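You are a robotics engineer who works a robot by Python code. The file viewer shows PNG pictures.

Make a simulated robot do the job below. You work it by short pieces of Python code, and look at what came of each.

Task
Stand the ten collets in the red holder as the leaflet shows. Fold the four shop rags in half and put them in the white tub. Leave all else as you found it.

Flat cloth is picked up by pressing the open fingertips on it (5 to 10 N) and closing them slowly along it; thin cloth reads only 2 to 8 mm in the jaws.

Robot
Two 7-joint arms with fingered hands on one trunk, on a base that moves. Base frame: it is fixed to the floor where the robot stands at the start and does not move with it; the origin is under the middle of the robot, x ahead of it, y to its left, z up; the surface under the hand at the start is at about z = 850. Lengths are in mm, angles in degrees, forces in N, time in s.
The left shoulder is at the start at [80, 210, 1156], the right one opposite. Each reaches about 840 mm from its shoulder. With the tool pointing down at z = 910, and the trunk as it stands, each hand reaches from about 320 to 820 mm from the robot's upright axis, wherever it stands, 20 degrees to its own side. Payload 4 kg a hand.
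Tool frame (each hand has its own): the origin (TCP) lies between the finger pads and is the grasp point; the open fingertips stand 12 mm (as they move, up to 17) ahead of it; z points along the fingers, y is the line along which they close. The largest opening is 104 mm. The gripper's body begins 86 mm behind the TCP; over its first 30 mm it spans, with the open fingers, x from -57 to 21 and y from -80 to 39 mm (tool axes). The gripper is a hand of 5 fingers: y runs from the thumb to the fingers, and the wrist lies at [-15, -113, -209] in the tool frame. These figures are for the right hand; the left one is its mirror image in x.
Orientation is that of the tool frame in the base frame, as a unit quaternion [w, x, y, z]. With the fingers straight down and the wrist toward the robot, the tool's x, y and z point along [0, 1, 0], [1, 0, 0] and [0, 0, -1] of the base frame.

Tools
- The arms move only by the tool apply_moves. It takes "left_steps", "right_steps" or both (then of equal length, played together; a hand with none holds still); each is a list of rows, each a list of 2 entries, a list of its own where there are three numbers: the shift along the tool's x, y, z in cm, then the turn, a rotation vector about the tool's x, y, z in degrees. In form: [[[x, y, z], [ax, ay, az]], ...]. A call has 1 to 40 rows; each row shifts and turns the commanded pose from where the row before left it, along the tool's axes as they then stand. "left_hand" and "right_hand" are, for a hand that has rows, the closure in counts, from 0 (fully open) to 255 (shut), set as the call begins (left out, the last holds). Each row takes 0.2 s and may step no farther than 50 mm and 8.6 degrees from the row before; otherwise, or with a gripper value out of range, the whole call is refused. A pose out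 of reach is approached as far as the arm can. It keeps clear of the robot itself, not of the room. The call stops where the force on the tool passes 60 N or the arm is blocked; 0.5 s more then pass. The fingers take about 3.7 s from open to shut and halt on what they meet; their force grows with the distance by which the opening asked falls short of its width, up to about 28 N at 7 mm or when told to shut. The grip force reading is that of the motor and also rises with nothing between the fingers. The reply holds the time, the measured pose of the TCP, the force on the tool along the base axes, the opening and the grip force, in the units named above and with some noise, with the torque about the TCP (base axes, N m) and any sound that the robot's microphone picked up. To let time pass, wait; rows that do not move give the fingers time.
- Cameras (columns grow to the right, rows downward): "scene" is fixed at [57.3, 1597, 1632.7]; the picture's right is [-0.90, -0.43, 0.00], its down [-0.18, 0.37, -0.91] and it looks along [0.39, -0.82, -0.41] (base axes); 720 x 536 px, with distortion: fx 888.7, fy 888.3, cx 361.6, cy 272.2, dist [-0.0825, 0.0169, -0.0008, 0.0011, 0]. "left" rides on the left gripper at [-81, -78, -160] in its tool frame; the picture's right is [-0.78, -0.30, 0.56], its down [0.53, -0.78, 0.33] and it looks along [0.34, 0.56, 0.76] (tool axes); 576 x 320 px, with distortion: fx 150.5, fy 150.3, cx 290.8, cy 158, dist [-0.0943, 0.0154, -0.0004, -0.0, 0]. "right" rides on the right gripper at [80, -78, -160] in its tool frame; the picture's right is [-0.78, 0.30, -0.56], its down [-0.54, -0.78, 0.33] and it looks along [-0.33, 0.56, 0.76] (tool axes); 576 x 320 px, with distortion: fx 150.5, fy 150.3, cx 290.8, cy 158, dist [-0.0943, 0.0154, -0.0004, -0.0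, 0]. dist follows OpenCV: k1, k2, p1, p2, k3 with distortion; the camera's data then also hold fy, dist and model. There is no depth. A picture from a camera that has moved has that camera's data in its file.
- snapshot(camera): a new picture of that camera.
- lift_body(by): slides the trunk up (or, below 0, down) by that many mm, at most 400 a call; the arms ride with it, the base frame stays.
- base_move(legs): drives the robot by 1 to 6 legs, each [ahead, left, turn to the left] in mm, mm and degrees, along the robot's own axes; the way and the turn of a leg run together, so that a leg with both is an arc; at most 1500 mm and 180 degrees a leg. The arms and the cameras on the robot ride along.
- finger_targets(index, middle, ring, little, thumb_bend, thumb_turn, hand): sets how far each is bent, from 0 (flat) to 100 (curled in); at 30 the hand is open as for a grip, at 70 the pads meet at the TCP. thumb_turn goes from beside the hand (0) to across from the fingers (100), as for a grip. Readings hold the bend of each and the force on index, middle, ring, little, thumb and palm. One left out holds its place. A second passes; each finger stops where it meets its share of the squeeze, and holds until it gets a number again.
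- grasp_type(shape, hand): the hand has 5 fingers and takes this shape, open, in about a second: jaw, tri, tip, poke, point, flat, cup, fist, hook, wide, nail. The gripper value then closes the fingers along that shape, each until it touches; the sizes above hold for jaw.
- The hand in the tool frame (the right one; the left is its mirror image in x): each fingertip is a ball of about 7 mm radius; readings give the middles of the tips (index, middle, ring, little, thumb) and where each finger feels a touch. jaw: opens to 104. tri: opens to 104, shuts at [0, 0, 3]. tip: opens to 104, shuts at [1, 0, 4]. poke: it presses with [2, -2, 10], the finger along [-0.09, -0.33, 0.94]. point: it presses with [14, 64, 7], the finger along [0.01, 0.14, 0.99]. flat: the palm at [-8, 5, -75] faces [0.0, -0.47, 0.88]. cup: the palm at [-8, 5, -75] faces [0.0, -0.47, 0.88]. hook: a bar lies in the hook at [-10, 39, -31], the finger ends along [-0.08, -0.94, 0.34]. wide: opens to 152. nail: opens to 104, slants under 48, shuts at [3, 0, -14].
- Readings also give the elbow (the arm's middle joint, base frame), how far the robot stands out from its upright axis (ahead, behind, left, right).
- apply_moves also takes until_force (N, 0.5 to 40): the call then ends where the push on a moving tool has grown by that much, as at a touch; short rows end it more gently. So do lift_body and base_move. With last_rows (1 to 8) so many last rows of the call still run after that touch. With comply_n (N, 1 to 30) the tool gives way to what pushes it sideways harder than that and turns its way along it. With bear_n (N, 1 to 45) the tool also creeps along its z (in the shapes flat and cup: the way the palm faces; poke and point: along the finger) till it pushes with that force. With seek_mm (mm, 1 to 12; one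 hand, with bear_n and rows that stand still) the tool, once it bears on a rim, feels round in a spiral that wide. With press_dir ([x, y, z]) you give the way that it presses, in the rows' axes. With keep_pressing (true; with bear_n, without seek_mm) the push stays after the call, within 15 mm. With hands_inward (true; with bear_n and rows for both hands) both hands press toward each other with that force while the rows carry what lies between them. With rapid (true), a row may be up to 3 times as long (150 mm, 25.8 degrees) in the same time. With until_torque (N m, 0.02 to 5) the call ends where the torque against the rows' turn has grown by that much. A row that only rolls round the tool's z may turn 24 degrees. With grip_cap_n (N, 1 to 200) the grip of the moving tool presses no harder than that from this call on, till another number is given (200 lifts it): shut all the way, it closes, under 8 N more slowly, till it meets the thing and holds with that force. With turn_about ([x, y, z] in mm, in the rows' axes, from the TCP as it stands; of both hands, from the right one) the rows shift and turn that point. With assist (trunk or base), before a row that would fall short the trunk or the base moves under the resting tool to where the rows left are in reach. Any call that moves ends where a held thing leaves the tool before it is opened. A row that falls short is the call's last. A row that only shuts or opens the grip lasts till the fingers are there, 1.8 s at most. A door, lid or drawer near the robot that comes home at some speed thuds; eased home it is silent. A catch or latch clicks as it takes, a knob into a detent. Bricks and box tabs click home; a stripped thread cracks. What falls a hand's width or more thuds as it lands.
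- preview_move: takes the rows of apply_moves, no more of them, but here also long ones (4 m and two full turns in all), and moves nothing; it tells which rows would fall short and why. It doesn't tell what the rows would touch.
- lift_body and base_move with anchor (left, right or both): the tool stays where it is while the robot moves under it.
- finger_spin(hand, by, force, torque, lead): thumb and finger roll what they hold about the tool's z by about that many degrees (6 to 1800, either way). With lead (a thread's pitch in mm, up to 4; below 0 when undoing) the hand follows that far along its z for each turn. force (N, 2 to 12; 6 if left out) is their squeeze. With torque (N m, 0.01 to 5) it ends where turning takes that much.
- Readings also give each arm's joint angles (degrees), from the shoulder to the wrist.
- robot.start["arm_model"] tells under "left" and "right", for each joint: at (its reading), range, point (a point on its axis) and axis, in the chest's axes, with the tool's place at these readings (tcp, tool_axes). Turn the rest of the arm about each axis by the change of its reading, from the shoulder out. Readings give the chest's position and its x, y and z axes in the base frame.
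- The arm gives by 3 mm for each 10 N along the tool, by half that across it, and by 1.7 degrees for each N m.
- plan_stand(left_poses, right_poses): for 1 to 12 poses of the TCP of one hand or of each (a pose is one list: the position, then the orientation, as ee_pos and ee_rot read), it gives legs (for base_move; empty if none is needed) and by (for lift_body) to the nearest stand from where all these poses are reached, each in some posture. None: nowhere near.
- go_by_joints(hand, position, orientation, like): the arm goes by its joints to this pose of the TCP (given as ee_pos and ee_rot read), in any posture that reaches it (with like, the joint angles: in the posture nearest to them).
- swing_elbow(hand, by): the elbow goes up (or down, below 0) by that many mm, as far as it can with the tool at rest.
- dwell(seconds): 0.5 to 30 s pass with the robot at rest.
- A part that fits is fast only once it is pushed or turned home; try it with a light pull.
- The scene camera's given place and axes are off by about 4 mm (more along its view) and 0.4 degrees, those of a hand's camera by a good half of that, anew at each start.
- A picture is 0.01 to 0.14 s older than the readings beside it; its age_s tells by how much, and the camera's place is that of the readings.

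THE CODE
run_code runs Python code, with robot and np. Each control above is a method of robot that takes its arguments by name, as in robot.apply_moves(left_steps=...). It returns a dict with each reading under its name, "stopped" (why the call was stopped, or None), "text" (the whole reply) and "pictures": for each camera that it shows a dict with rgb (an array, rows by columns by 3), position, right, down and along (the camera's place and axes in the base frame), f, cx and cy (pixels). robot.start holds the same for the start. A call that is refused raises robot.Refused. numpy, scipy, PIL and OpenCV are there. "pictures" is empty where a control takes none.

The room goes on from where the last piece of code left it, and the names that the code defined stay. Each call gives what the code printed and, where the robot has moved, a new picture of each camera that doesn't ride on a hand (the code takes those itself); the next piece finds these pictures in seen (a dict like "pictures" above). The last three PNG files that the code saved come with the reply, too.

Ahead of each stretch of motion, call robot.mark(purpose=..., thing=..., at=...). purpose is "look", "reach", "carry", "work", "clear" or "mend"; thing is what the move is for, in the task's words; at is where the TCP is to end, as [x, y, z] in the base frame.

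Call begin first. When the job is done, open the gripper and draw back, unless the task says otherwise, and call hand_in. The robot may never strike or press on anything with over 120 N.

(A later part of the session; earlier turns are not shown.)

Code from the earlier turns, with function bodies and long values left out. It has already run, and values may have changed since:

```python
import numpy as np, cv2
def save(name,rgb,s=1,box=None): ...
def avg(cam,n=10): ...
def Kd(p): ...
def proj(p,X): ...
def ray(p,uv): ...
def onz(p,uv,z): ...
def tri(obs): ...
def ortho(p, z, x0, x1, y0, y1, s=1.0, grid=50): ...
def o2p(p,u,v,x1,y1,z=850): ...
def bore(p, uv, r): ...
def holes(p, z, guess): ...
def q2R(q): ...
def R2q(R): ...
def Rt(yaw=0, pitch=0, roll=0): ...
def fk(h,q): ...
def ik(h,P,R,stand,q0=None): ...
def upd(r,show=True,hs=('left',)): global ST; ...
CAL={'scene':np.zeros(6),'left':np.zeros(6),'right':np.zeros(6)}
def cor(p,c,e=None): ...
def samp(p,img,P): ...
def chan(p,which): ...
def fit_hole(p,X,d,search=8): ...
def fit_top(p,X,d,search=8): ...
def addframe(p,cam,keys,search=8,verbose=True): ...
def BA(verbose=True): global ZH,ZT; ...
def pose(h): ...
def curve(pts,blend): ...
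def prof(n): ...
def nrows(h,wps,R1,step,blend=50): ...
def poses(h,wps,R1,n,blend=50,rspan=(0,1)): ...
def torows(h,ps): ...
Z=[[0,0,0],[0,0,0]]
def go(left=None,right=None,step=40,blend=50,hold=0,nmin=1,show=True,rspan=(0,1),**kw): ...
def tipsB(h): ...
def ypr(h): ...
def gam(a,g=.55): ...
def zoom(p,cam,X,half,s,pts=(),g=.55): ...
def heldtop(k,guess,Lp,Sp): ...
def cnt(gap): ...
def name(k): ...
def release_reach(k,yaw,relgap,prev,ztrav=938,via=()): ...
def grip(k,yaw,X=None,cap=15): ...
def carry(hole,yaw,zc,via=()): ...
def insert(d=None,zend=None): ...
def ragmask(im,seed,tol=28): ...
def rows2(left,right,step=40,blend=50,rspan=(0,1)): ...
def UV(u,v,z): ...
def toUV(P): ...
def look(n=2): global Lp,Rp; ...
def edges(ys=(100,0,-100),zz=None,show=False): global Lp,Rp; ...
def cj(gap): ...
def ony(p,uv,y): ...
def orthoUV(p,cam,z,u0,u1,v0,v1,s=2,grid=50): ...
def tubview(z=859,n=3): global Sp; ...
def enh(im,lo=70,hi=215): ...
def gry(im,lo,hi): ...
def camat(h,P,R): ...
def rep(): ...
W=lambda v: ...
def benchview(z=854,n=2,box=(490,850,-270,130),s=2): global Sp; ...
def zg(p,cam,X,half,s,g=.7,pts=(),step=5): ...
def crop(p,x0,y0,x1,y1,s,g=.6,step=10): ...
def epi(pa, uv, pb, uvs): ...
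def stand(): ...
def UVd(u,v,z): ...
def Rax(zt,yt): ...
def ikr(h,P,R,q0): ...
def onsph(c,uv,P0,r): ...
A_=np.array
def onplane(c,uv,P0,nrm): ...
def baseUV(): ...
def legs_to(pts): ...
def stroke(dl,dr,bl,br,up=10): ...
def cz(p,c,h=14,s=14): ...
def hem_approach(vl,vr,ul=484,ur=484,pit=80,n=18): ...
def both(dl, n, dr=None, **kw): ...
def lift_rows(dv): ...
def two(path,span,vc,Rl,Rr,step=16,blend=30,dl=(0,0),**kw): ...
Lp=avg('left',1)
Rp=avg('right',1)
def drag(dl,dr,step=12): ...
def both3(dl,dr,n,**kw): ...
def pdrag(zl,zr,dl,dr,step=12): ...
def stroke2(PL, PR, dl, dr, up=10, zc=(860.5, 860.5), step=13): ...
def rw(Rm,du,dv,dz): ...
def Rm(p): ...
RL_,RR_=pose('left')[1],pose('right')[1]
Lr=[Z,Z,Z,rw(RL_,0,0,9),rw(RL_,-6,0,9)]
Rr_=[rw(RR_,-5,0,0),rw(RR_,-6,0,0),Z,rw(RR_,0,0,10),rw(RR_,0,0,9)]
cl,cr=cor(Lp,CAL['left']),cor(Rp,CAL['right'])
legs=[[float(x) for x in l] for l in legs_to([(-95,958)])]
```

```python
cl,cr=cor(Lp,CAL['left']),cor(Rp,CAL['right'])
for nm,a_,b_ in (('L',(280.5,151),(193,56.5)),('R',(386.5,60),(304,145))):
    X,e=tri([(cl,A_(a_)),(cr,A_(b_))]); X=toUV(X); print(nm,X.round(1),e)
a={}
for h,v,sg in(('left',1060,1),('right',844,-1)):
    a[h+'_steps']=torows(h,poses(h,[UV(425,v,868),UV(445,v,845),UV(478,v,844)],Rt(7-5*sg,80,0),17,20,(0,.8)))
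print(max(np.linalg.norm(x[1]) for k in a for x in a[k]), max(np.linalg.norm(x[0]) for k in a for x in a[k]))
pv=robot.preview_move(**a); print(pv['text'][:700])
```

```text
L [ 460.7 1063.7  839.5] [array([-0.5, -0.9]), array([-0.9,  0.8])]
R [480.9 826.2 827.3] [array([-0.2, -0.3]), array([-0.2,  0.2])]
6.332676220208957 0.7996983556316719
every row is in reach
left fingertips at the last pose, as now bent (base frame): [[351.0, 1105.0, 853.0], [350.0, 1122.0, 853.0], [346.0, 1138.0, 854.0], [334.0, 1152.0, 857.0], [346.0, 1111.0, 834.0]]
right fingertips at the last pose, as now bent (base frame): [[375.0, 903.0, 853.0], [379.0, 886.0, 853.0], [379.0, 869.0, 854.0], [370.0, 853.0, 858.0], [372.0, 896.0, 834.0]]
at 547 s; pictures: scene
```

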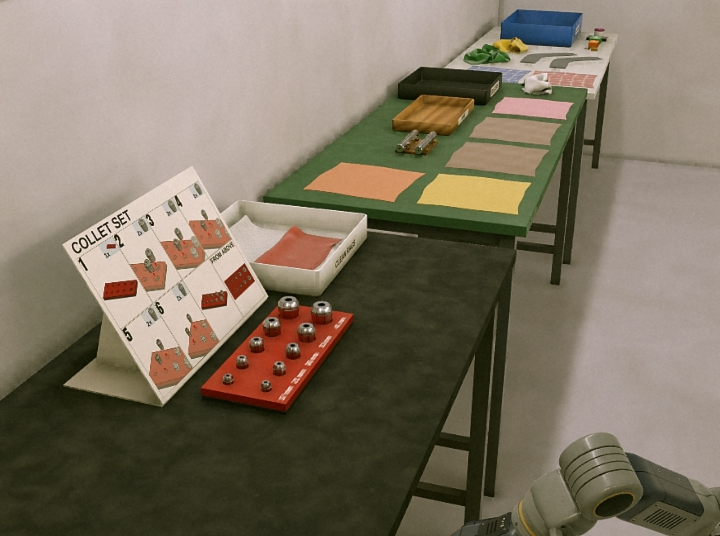

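```python
r=upd(robot.apply_moves(**a,left_hand=cj(62),right_hand=cj(62)),hs=('left','right'))
print(toUV(pose('left')[0]),toUV(pose('right')[0])); rep()
look(3)
save('l.png',np.vstack([gam(Lp['rgb'],.55),gam(Rp['rgb'],.55)]),2)
save('c.png',np.hstack([crop(Lp,250,130,370,260,6,g=.6),crop(Rp,210,130,330,260,6,g=.6)]))
save('d.png',np.hstack([crop(Lp,420,20,560,130,5,g=.6),crop(Rp,20,20,160,130,5,g=.6)]))
```

```text
t=551.1 stop=None | left p=[345.5, 1110.3, 844.1] F=[-0.5, 1.2, 3.9] gap=60.5 gf=0.1 ff=[0.1, 0.1, 0.1, 0.1, 0.0, 0.1] | right p=[371.3, 896.0, 843.8] F=[1.2, -1.5, 1.4] gap=60.8 gf=0.2 ff=[0.1, 0.1, 0.1, 0.0, 0.1, 0.0]
[ 478.23622737 1059.91813402  844.1       ] [477.7273178  844.07126466 843.8       ]
left M [0.11, 0.46, -0.12] meanF [0.79, 1.38, 4.62] [[488.0, 1053.0, 881.0], [490.0, 1069.0, 881.0], [475.0, 1060.0, 805.0]]
right M [0.02, 0.33, 0.62] meanF [-0.24, 1.16, 1.16] [[488.0, 852.0, 880.0], [490.0, 834.0, 881.0], [474.0, 843.0, 805.0]]
at 551 s; pictures: scene, l.png, c.png, d.png
```

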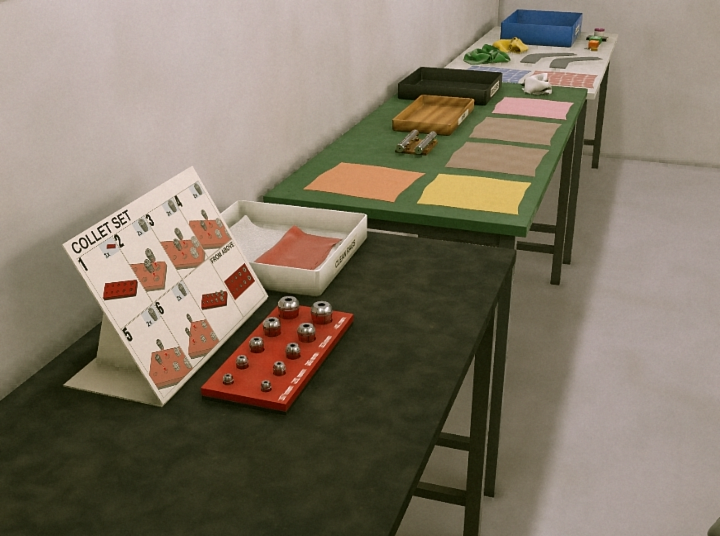

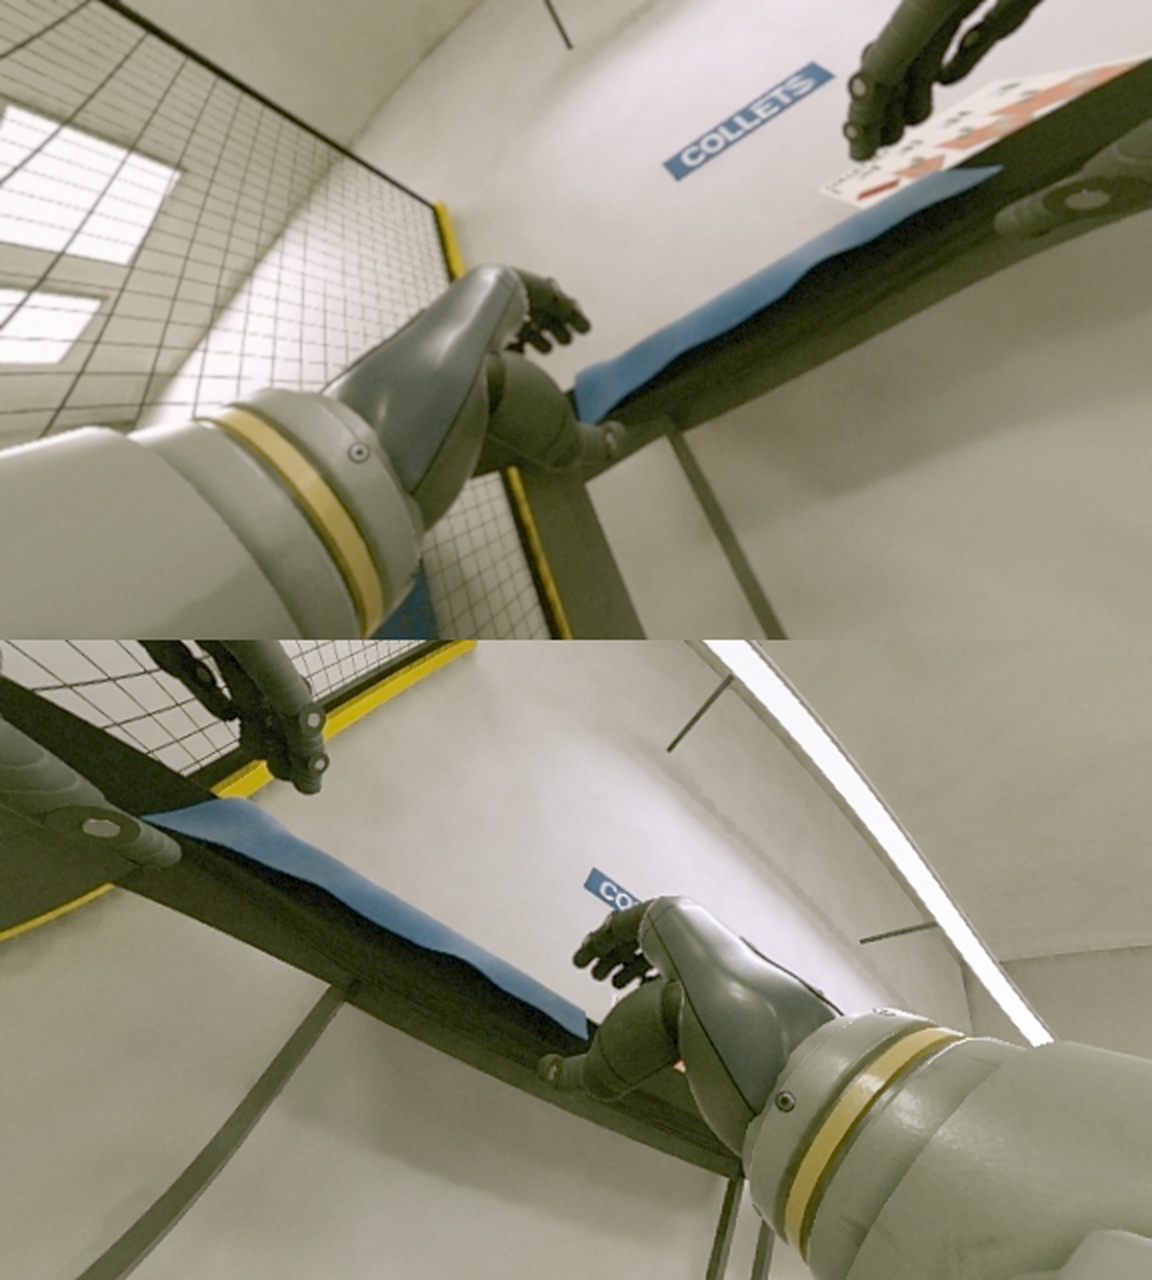

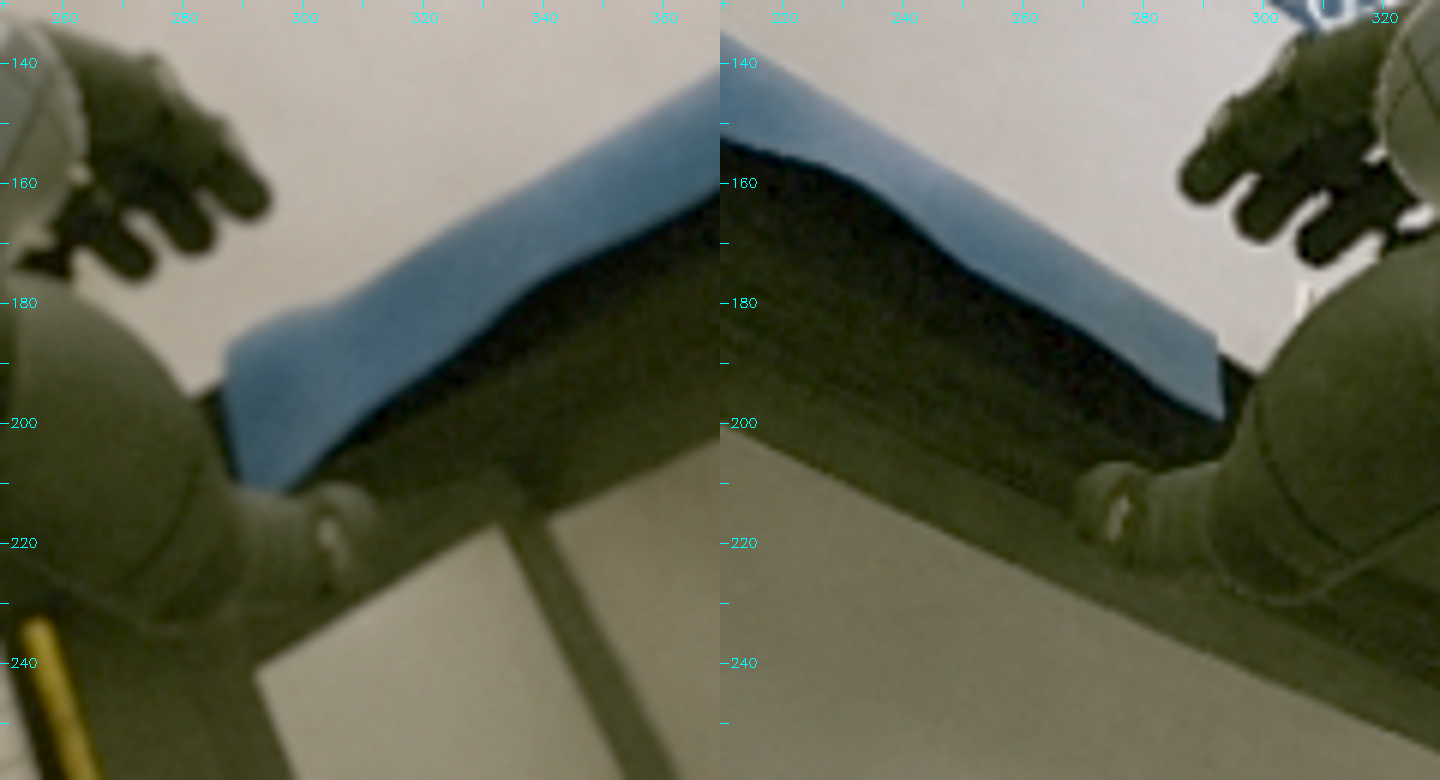

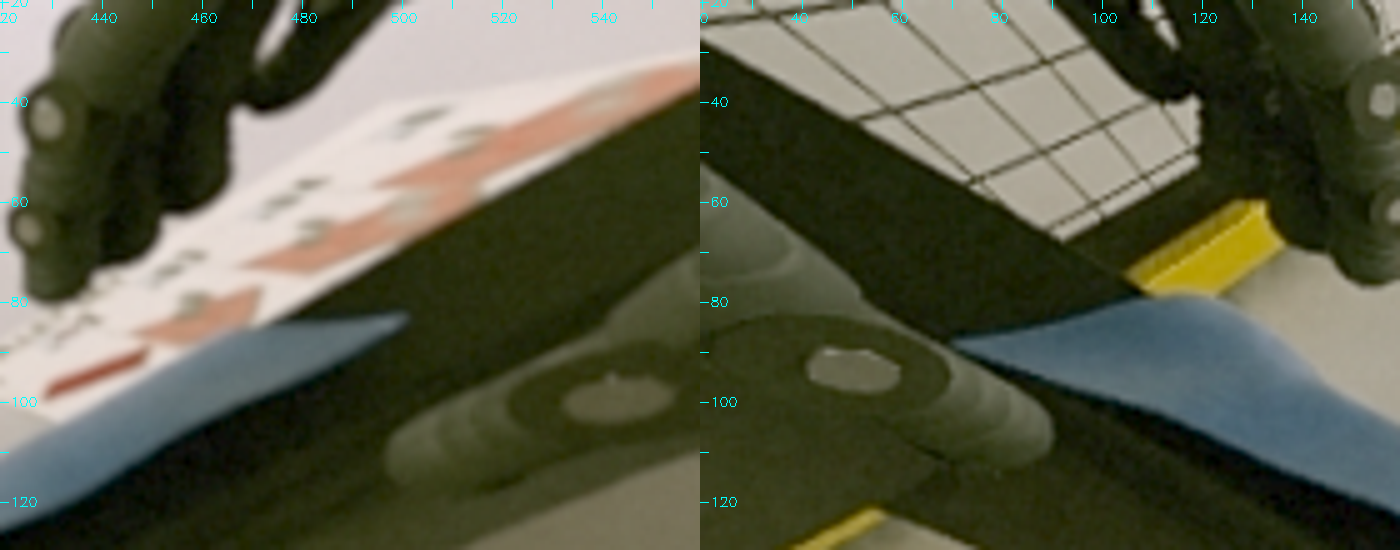

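```python
cl,cr=cor(Lp,CAL['left']),cor(Rp,CAL['right'])
X,e=tri([(cl,A_((501.5,82.5))),(cr,A_((293.5,199.5)))]); print('R',toUV(X).round(1),e)
nv=UV(0,1,0); nu=UV(1,0,0)
for v in (1076,1079,1082): print('L',toUV(onplane(cr,(69.5,88),UV(0,v,0),nv)).round(1), proj(cl,onplane(cr,(69.5,88),UV(0,v,0),nv))[0].round(1))
for uv in ((299,210.5),(305,204),(312,198),(325,189)): print(uv,toUV(onplane(cl,uv,UV(483,0,0),nu)).round(1))
for uv in ((285,196),(275,189),(262,181)): print(uv,toUV(onplane(cr,uv,UV(479,0,0),nu)).round(1))
```

```text
R [476.3 828.9 829. ] [array([0.5, 0.5]), array([ 0.3, -0.5])]
L [ 477.4 1076.   813.7] [293.1 215. ]
L [ 480.5 1079.   814.1] [292.  215.4]
L [ 483.7 1082.   814.5] [291.  215.8]
(299, 210.5) [ 483.  1068.9  815.9]
(305, 204) [ 483.  1058.2  819.7]
(312, 198) [ 483.  1046.9  822.3]
(325, 189) [ 483.  1027.6  824.5]
(285, 196) [479.  840.3 827.6]
(275, 189) [479.  856.  829.2]
(262, 181) [479.  874.8 830. ]
at 551 s; pictures: none, as the robot has not moved
```

```python
a=both3([(3,0,-3),(16.5,.5,-3)],[(3,2,1),(14.5,3.5,3)],4)
r=upd(robot.apply_moves(**a),hs=('left','right'))
print(toUV(pose('left')[0]),toUV(pose('right')[0]))
if not r['stopped']:
    r=both([(-5,2),(-18,11)],9,[(-2,1),(-10,5)],left_hand=cj(16),right_hand=cj(16))
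print(toUV(pose('left')[0]),toUV(pose('right')[0])); rep()
look(3)
save('l.png',np.vstack([gam(Lp['rgb'],.55),gam(Rp['rgb'],.55)]),2)
save('c.png',np.hstack([crop(Lp,250,130,370,260,6,g=.6),crop(Rp,210,130,330,260,6,g=.6)]))
save('d.png',np.hstack([crop(Lp,420,20,560,130,5,g=.6),crop(Rp,20,20,160,130,5,g=.6)]))
```

```text
t=552.7 stop=None | left p=[361.6, 1112.9, 840.7] F=[1.3, -0.3, 5.9] gap=60.5 gf=0.0 ff=[0.0, 0.0, 0.1, 0.1, 0.0, 0.0] | right p=[384.8, 900.8, 847.3] F=[-0.5, -0.8, 2.1] gap=60.8 gf=0.1 ff=[0.0, 0.0, 0.1, 0.0, 0.0, 0.1]
[ 494.53308071 1060.53665759  840.7       ] [491.71166369 847.19025006 847.3       ]
t=555.0 stop=None | left p=[343.9, 1110.5, 851.9] F=[0.1, 1.0, 4.7] gap=17.6 gf=0.0 ff=[0.0, 0.1, 0.0, 0.0, 0.0, 0.1] | right p=[375.4, 899.8, 852.9] F=[1.5, -1.3, 2.2] gap=13.7 gf=0.2 ff=[0.0, 0.1, 0.0, 0.0, 0.0, 0.1]
[ 476.6725274 1060.3116342  851.9      ] [482.25986052 847.34327573 852.9       ]
left M [0.14, 0.58, -0.21] meanF [0.79, 1.38, 4.62] [[483.0, 1054.0, 866.0], [483.0, 1071.0, 866.0], [477.0, 1060.0, 836.0]]
right M [0.18, 0.12, 0.34] meanF [-0.24, 1.16, 1.16] [[488.0, 854.0, 867.0], [490.0, 836.0, 867.0], [483.0, 847.0, 837.0]]
at 555 s; pictures: scene, l.png, c.png, d.png
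```

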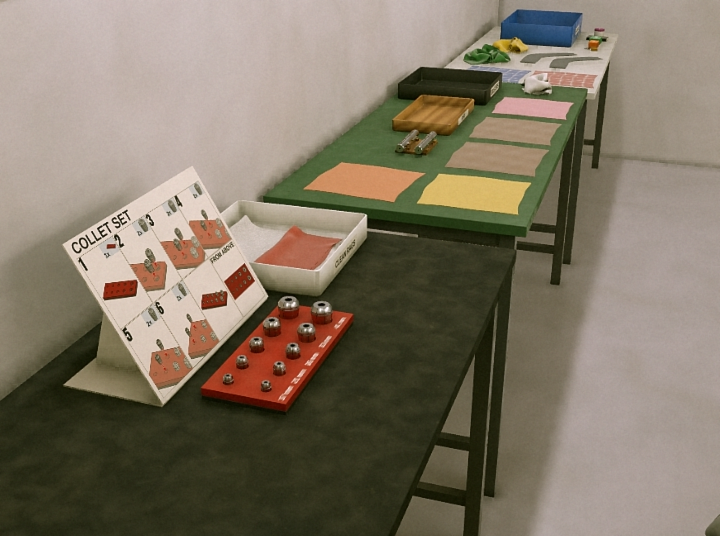

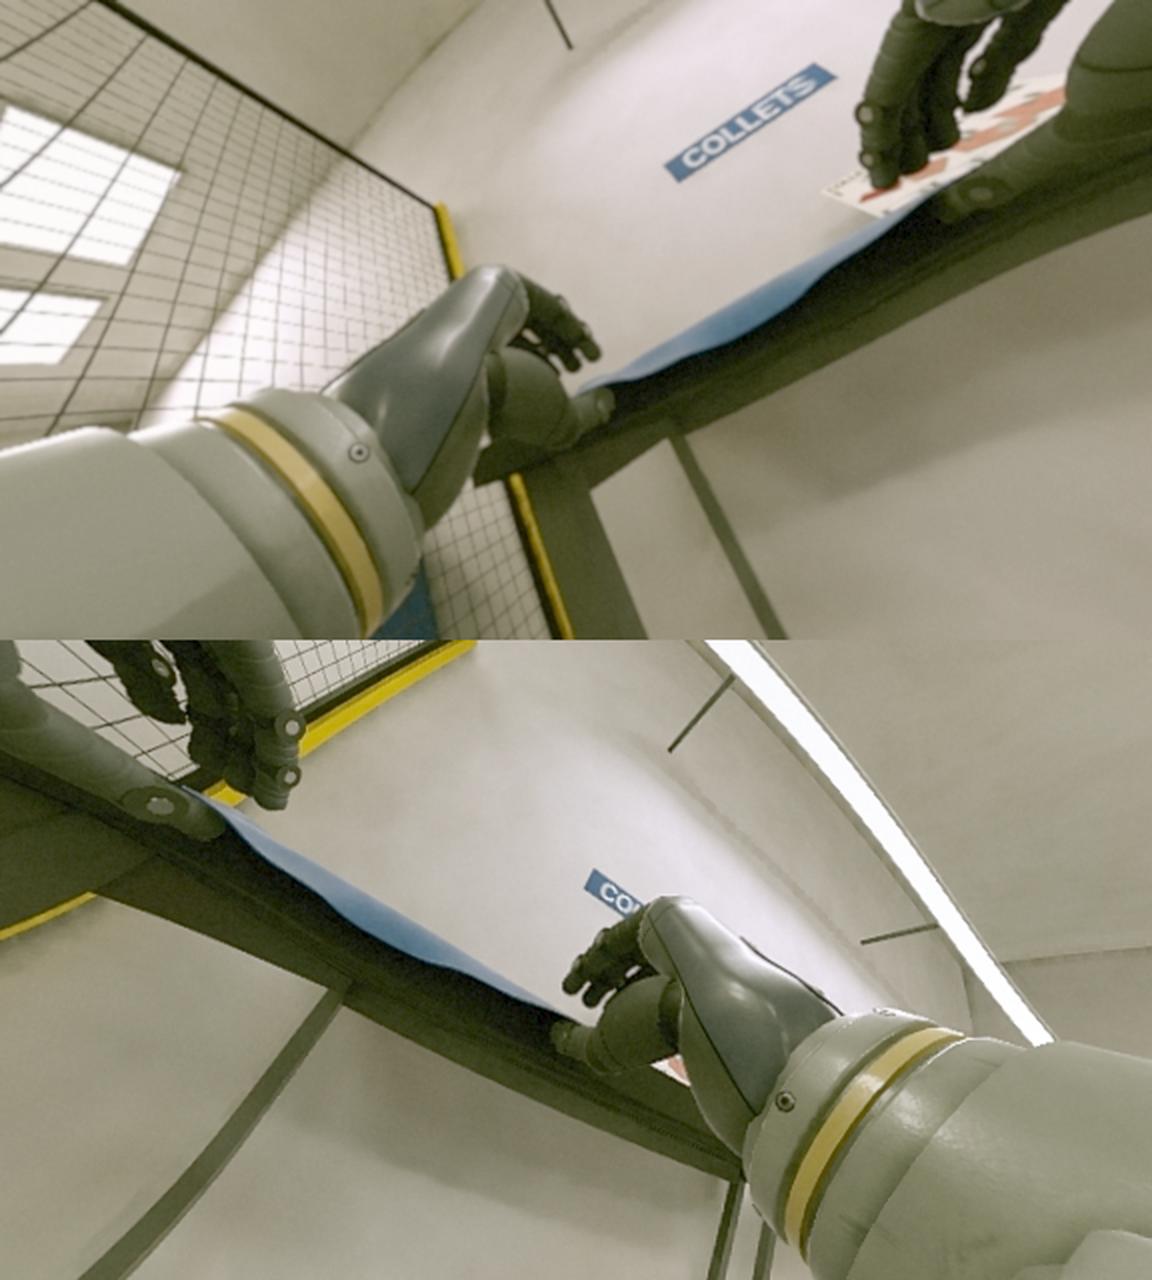

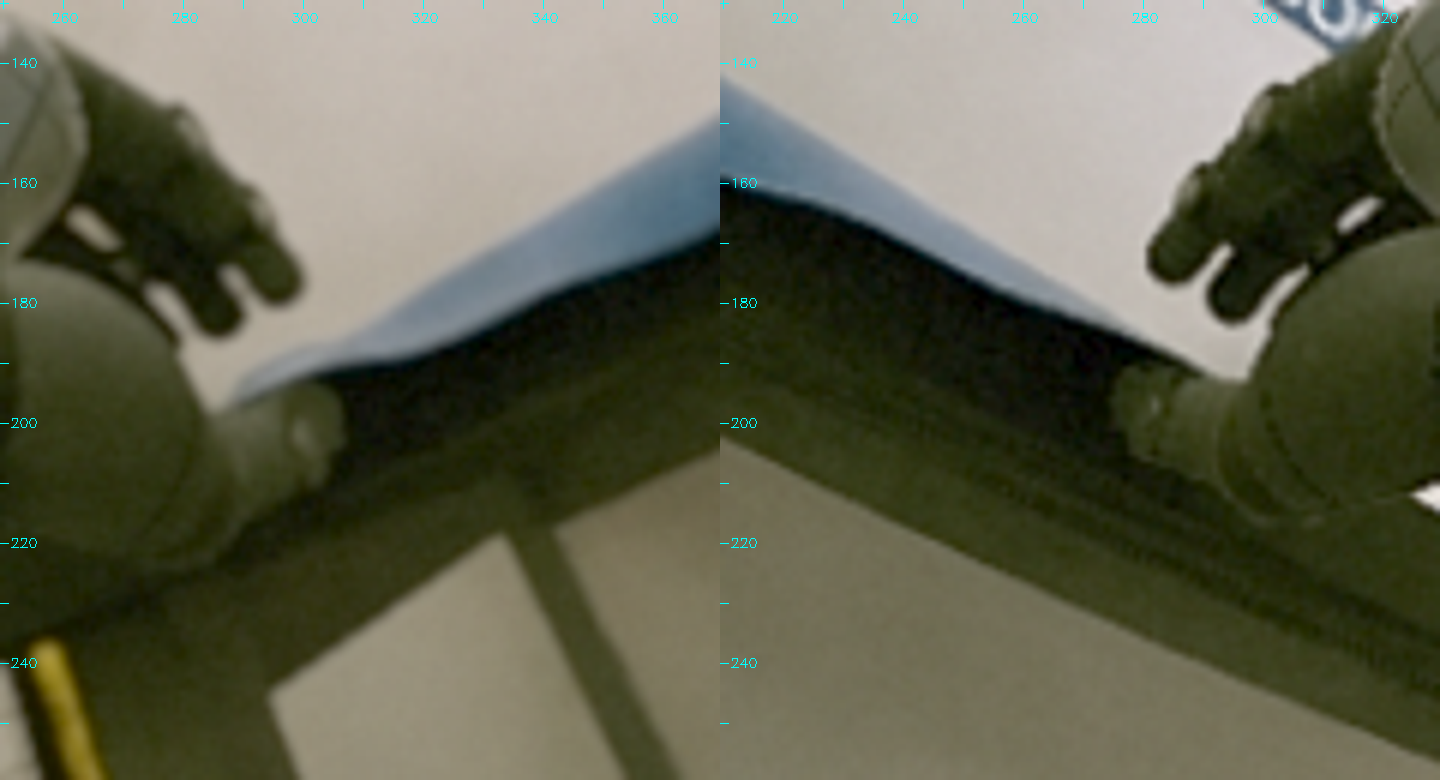

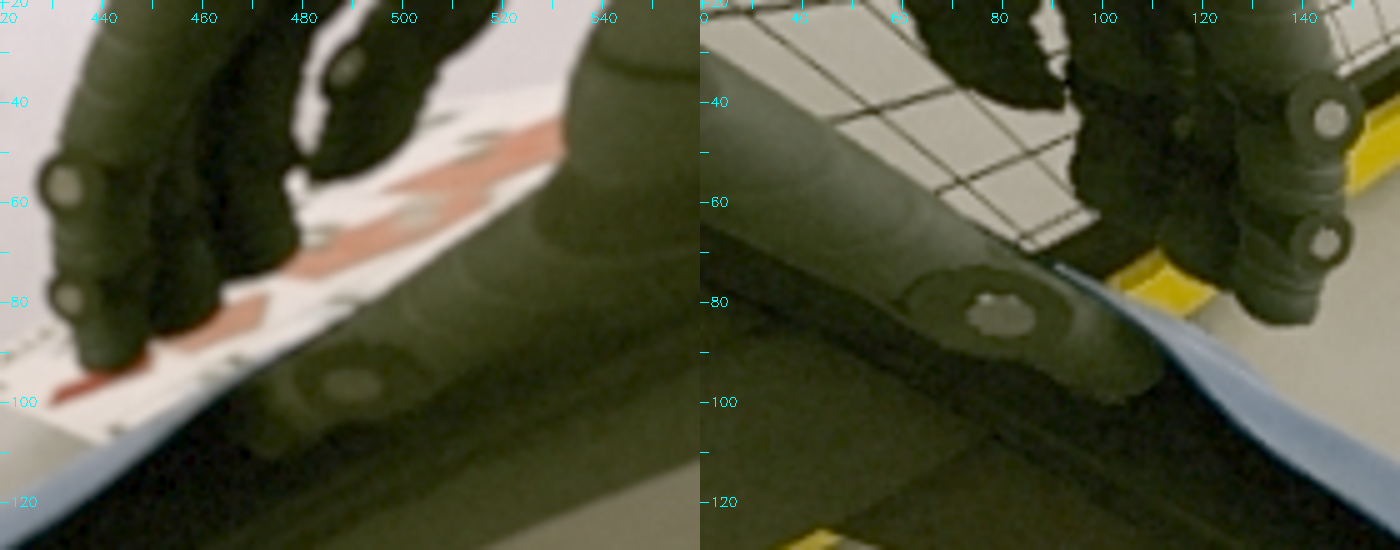

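```python
look(5)
cl,cr=cor(Lp,CAL['left']),cor(Rp,CAL['right'])
nv=UV(0,1,0); nu=UV(1,0,0)
for v in (1076,1079,1082):
    X=onplane(cr,(90.3,72.3),UV(0,v,0),nv); print('L',toUV(X).round(1), proj(cl,X)[0].round(1))
save('c.png',np.hstack([crop(Lp,275,170,335,215,12,g=.45),crop(Rp,80,60,140,105,12,g=.45)]))
save('d.png',np.hstack([crop(Lp,450,65,510,110,12,g=.45),crop(Rp,250,170,310,215,12,g=.45)]))
# hem curve by intersecting the two silhouettes
def curve3(ptsL,ptsR):
    out=[]
    PR=np.array(ptsR,float); t=np.linspace(0,len(PR)-1,400); C=np.stack([np.interp(t,range(len(PR)),PR[:,i]) for i in (0,1)],1)
    for uv in ptsL:
        best=min(((np.abs(np.concatenate(e)).sum(),X) for X,e in (tri([(cl,A_(uv,float)),(cr,c)]) for c in C[::4])),key=lambda z:z[0])
        out.append((uv,toUV(best[1]).round(1).tolist(),round(best[0],1)))
    return out
for u in (464,468,472,476):
    print(u,[toUV(onplane(cl,uv,UV(u,0,0),nu)).round(1).tolist() for uv in ((297,194),(305,191))],[toUV(onplane(cr,uv,UV(u,0,0),nu)).round(1).tolist() for uv in ((100,79),(108,86),(114,93))])
```

```text
L [ 475.1 1076.   843.4] [286.2 198.2]
L [ 478.2 1079.   844.1] [285.2 198.7]
L [ 481.3 1082.   844.9] [284.2 199.1]
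464 [[464.0, 1056.4, 839.3], [464.0, 1046.1, 838.0]] [[464.0, 1056.6, 839.8], [464.0, 1048.2, 838.0], [464.0, 1040.4, 835.3]]
468 [[468.0, 1057.8, 840.1], [468.0, 1047.3, 838.8]] [[468.0, 1060.3, 840.8], [468.0, 1051.7, 838.9], [468.0, 1043.7, 836.2]]
472 [[472.0, 1059.3, 840.9], [472.0, 1048.6, 839.6]] [[472.0, 1064.0, 841.7], [472.0, 1055.1, 839.9], [472.0, 1047.0, 837.0]]
476 [[476.0, 1060.8, 841.8], [476.0, 1049.8, 840.4]] [[476.0, 1067.7, 842.7], [476.0, 1058.6, 840.8], [476.0, 1050.3, 837.9]]
at 555 s; pictures: l.png, c.png, d.png
```

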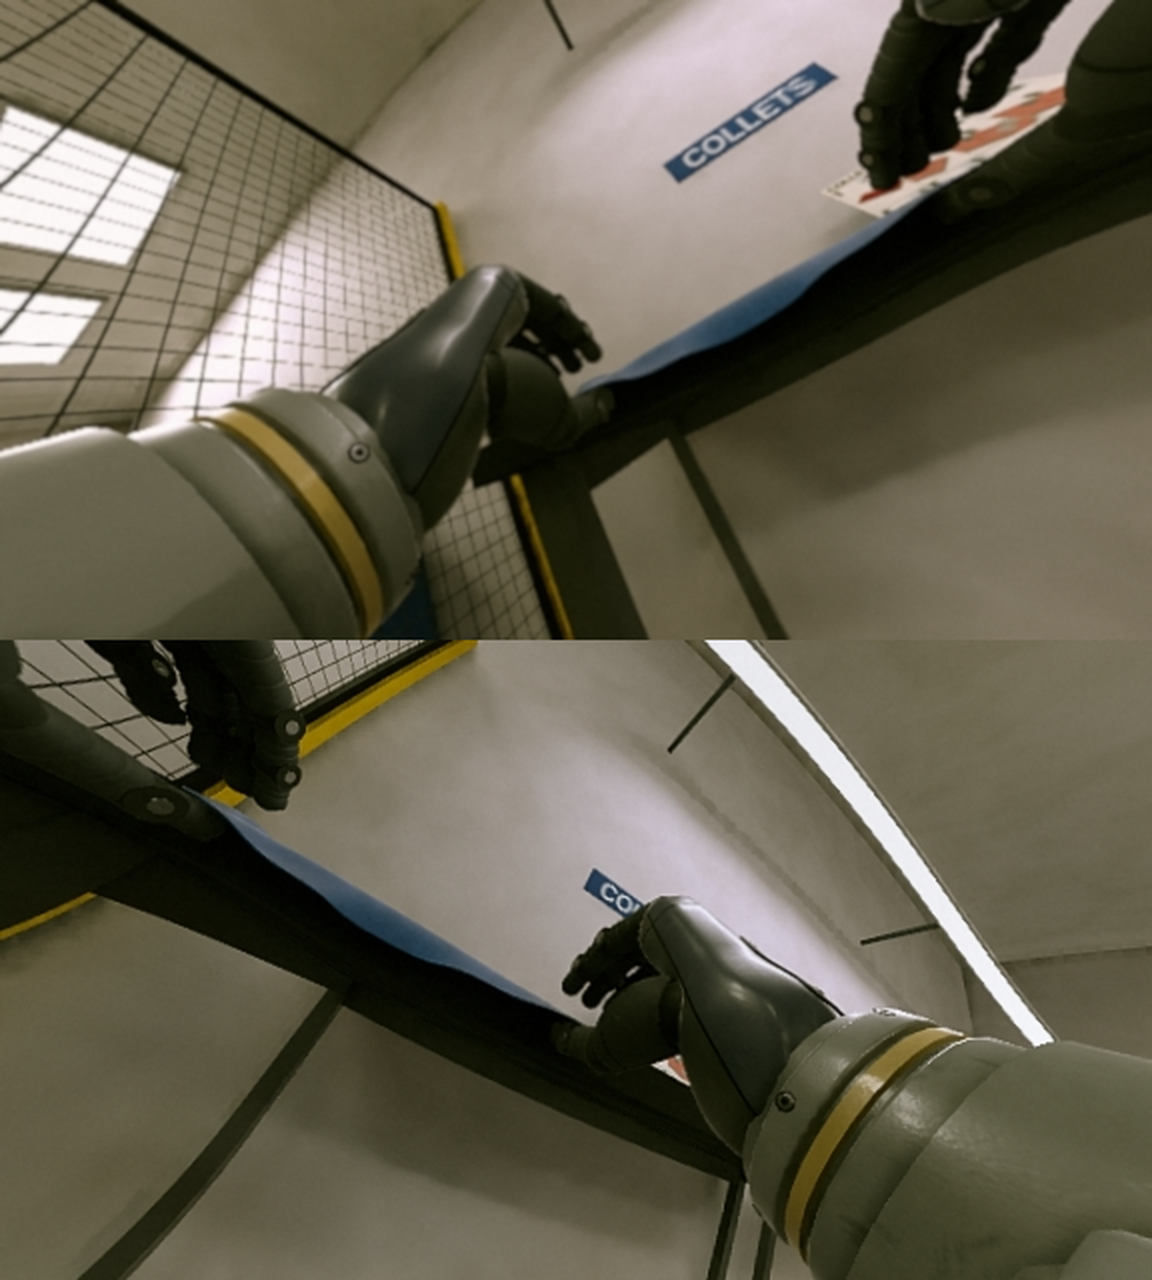

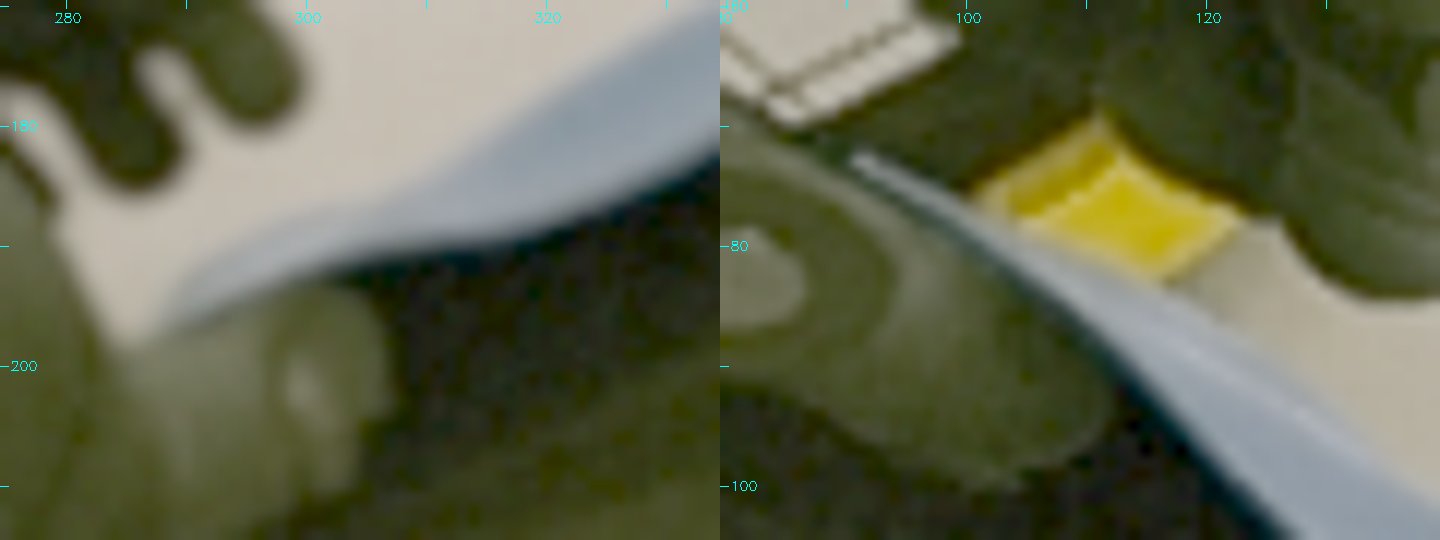

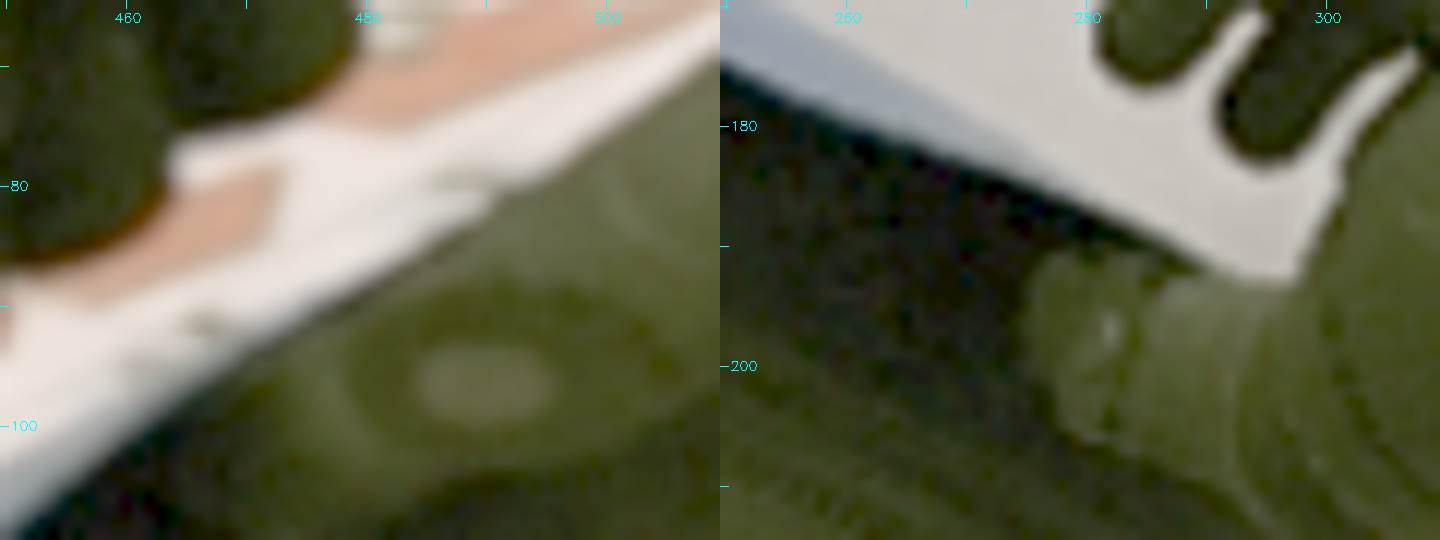

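```python
a=both3([(6,0,0),(6,0,2)],[(0,0,.3),(-.5,0,1.8)],4)
for k in a: a[k]+=[Z]
r=upd(robot.apply_moves(**a,left_hand=255,right_hand=255,grip_cap_n=10),hs=('left','right'))
print(toUV(pose('left')[0]),toUV(pose('right')[0]))
look(4)
save('l.png',np.vstack([gam(Lp['rgb'],.55),gam(Rp['rgb'],.55)]),2)
save('d.png',np.hstack([crop(Lp,420,40,520,120,7,g=.45),crop(Rp,60,40,160,120,7,g=.45)]))
```

```text
t=556.5 stop=None | left p=[349.7, 1111.0, 854.2] F=[-2.3, 0.3, 4.7] gap=0.0 gf=10.3 ff=[0.0, 0.1, 0.0, 0.1, 0.0, 0.0] | right p=[374.4, 899.5, 854.9] F=[0.9, -0.8, 2.6] gap=0.0 gf=10.2 ff=[0.1, 0.0, 0.0, 0.0, 0.0, 0.0]
[ 482.49022975 1060.10106508  854.2       ] [481.23075357 847.16738123 854.9       ]
at 557 s; pictures: scene, l.png, d.png
```

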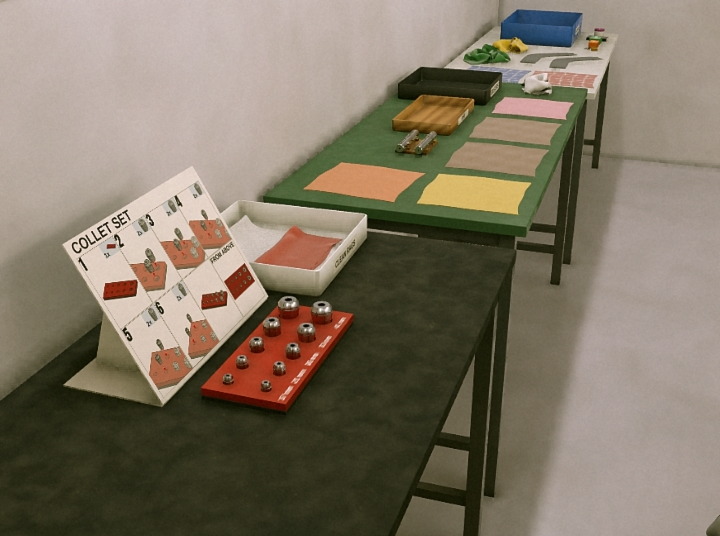

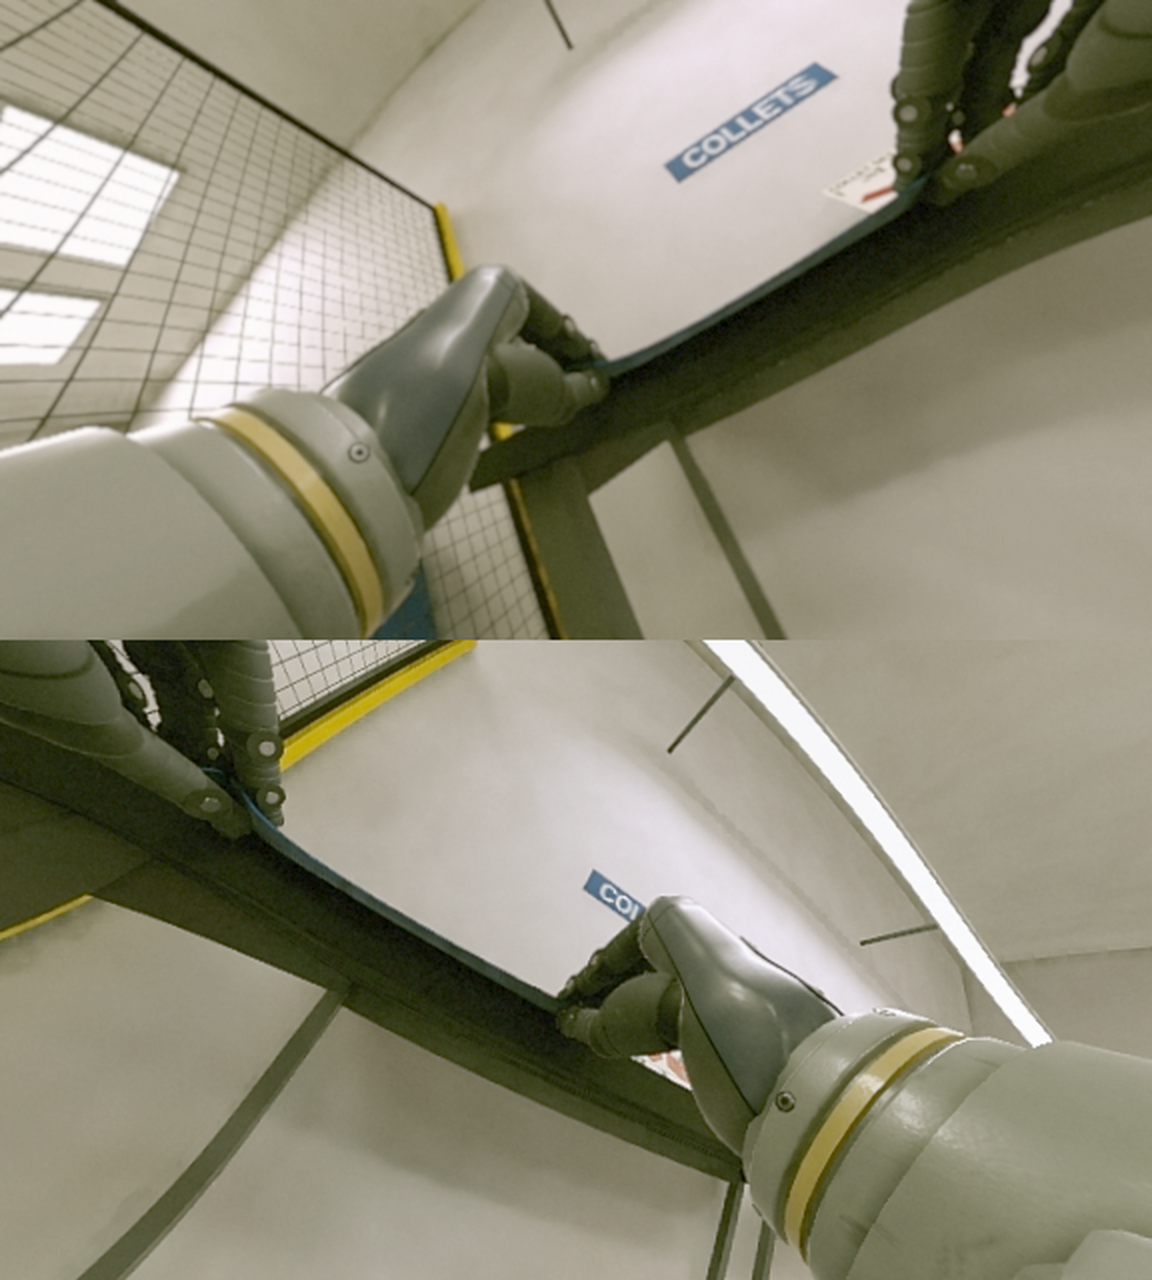

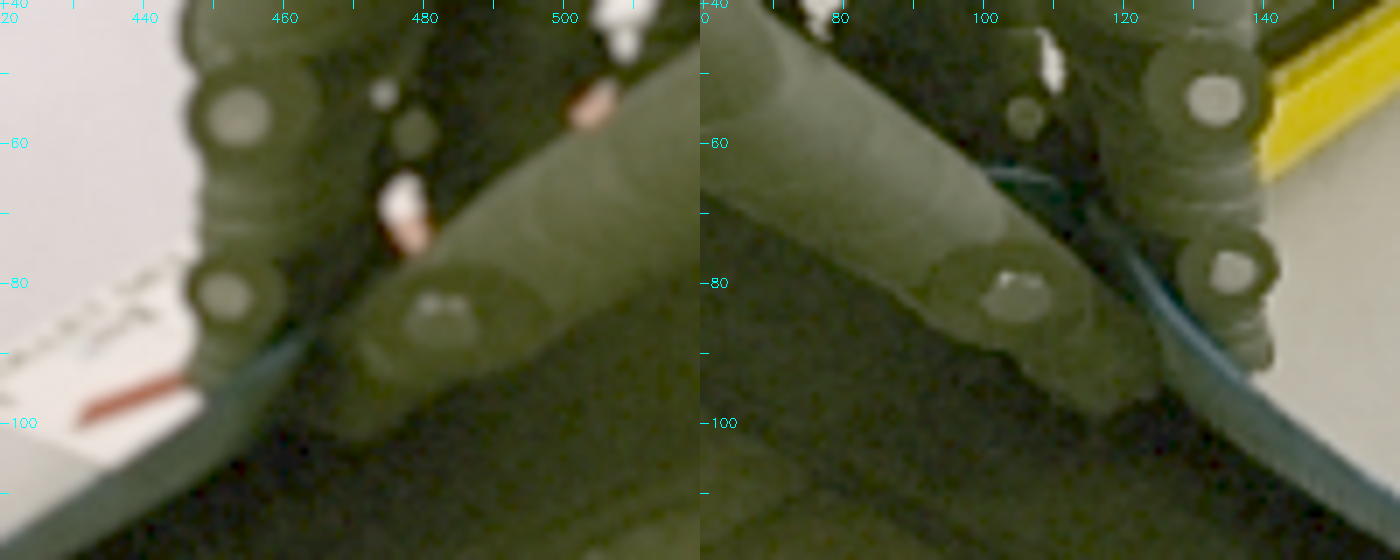

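```python
def lift_rows2(dv,s):
    pl,pr=toUV(pose('left')[0]),toUV(pose('right')[0])
    path=[(pl[0]-1,0,880,0),(520,0,1000,s*.6),(515,dv*.3,1110,s),(478,dv,1184,s)]
    Lw=[UV(u,pl[1]+d-s_,z) for u,d,z,s_ in path]; Rw=[UV(u,pr[1]+d+s_,z) for u,d,z,s_ in path]
    return rows2((Lw,Rt(7-4,28,0)),(Rw,Rt(7+4,28,0)),step=28,blend=40)
a=lift_rows2(-62,-1.2)
robot.mark(purpose='carry',thing='blue shop rag',at=UV(880,26,1130).tolist())
r=upd(robot.apply_moves(**a),hs=('left','right'))
print(toUV(pose('left')[0]),toUV(pose('right')[0]))
look(3)
save('l.png',np.vstack([gam(Lp['rgb'],.7),gam(Rp['rgb'],.7)]),2)
save('d.png',np.hstack([crop(Lp,400,20,540,120,5,g=.5),crop(Rp,30,20,170,120,5,g=.5)]))
```

```text
t=560.5 stop=None | left p=[352.5, 1048.7, 1184.3] F=[-0.4, -0.7, 3.8] gap=0.0 gf=10.5 ff=[0.1, 0.0, 0.0, 0.0, 0.0, 0.1] | right p=[377.9, 834.1, 1183.5] F=[-0.4, 2.5, 0.2] gap=0.0 gf=9.7 ff=[0.0, 0.0, 0.0, 0.0, 0.0, 0.0]
[ 477.67689888  997.92420568 1184.3       ] [ 476.73441004  781.82832021 1183.5       ]
at 563 s; pictures: scene, l.png, d.png
```

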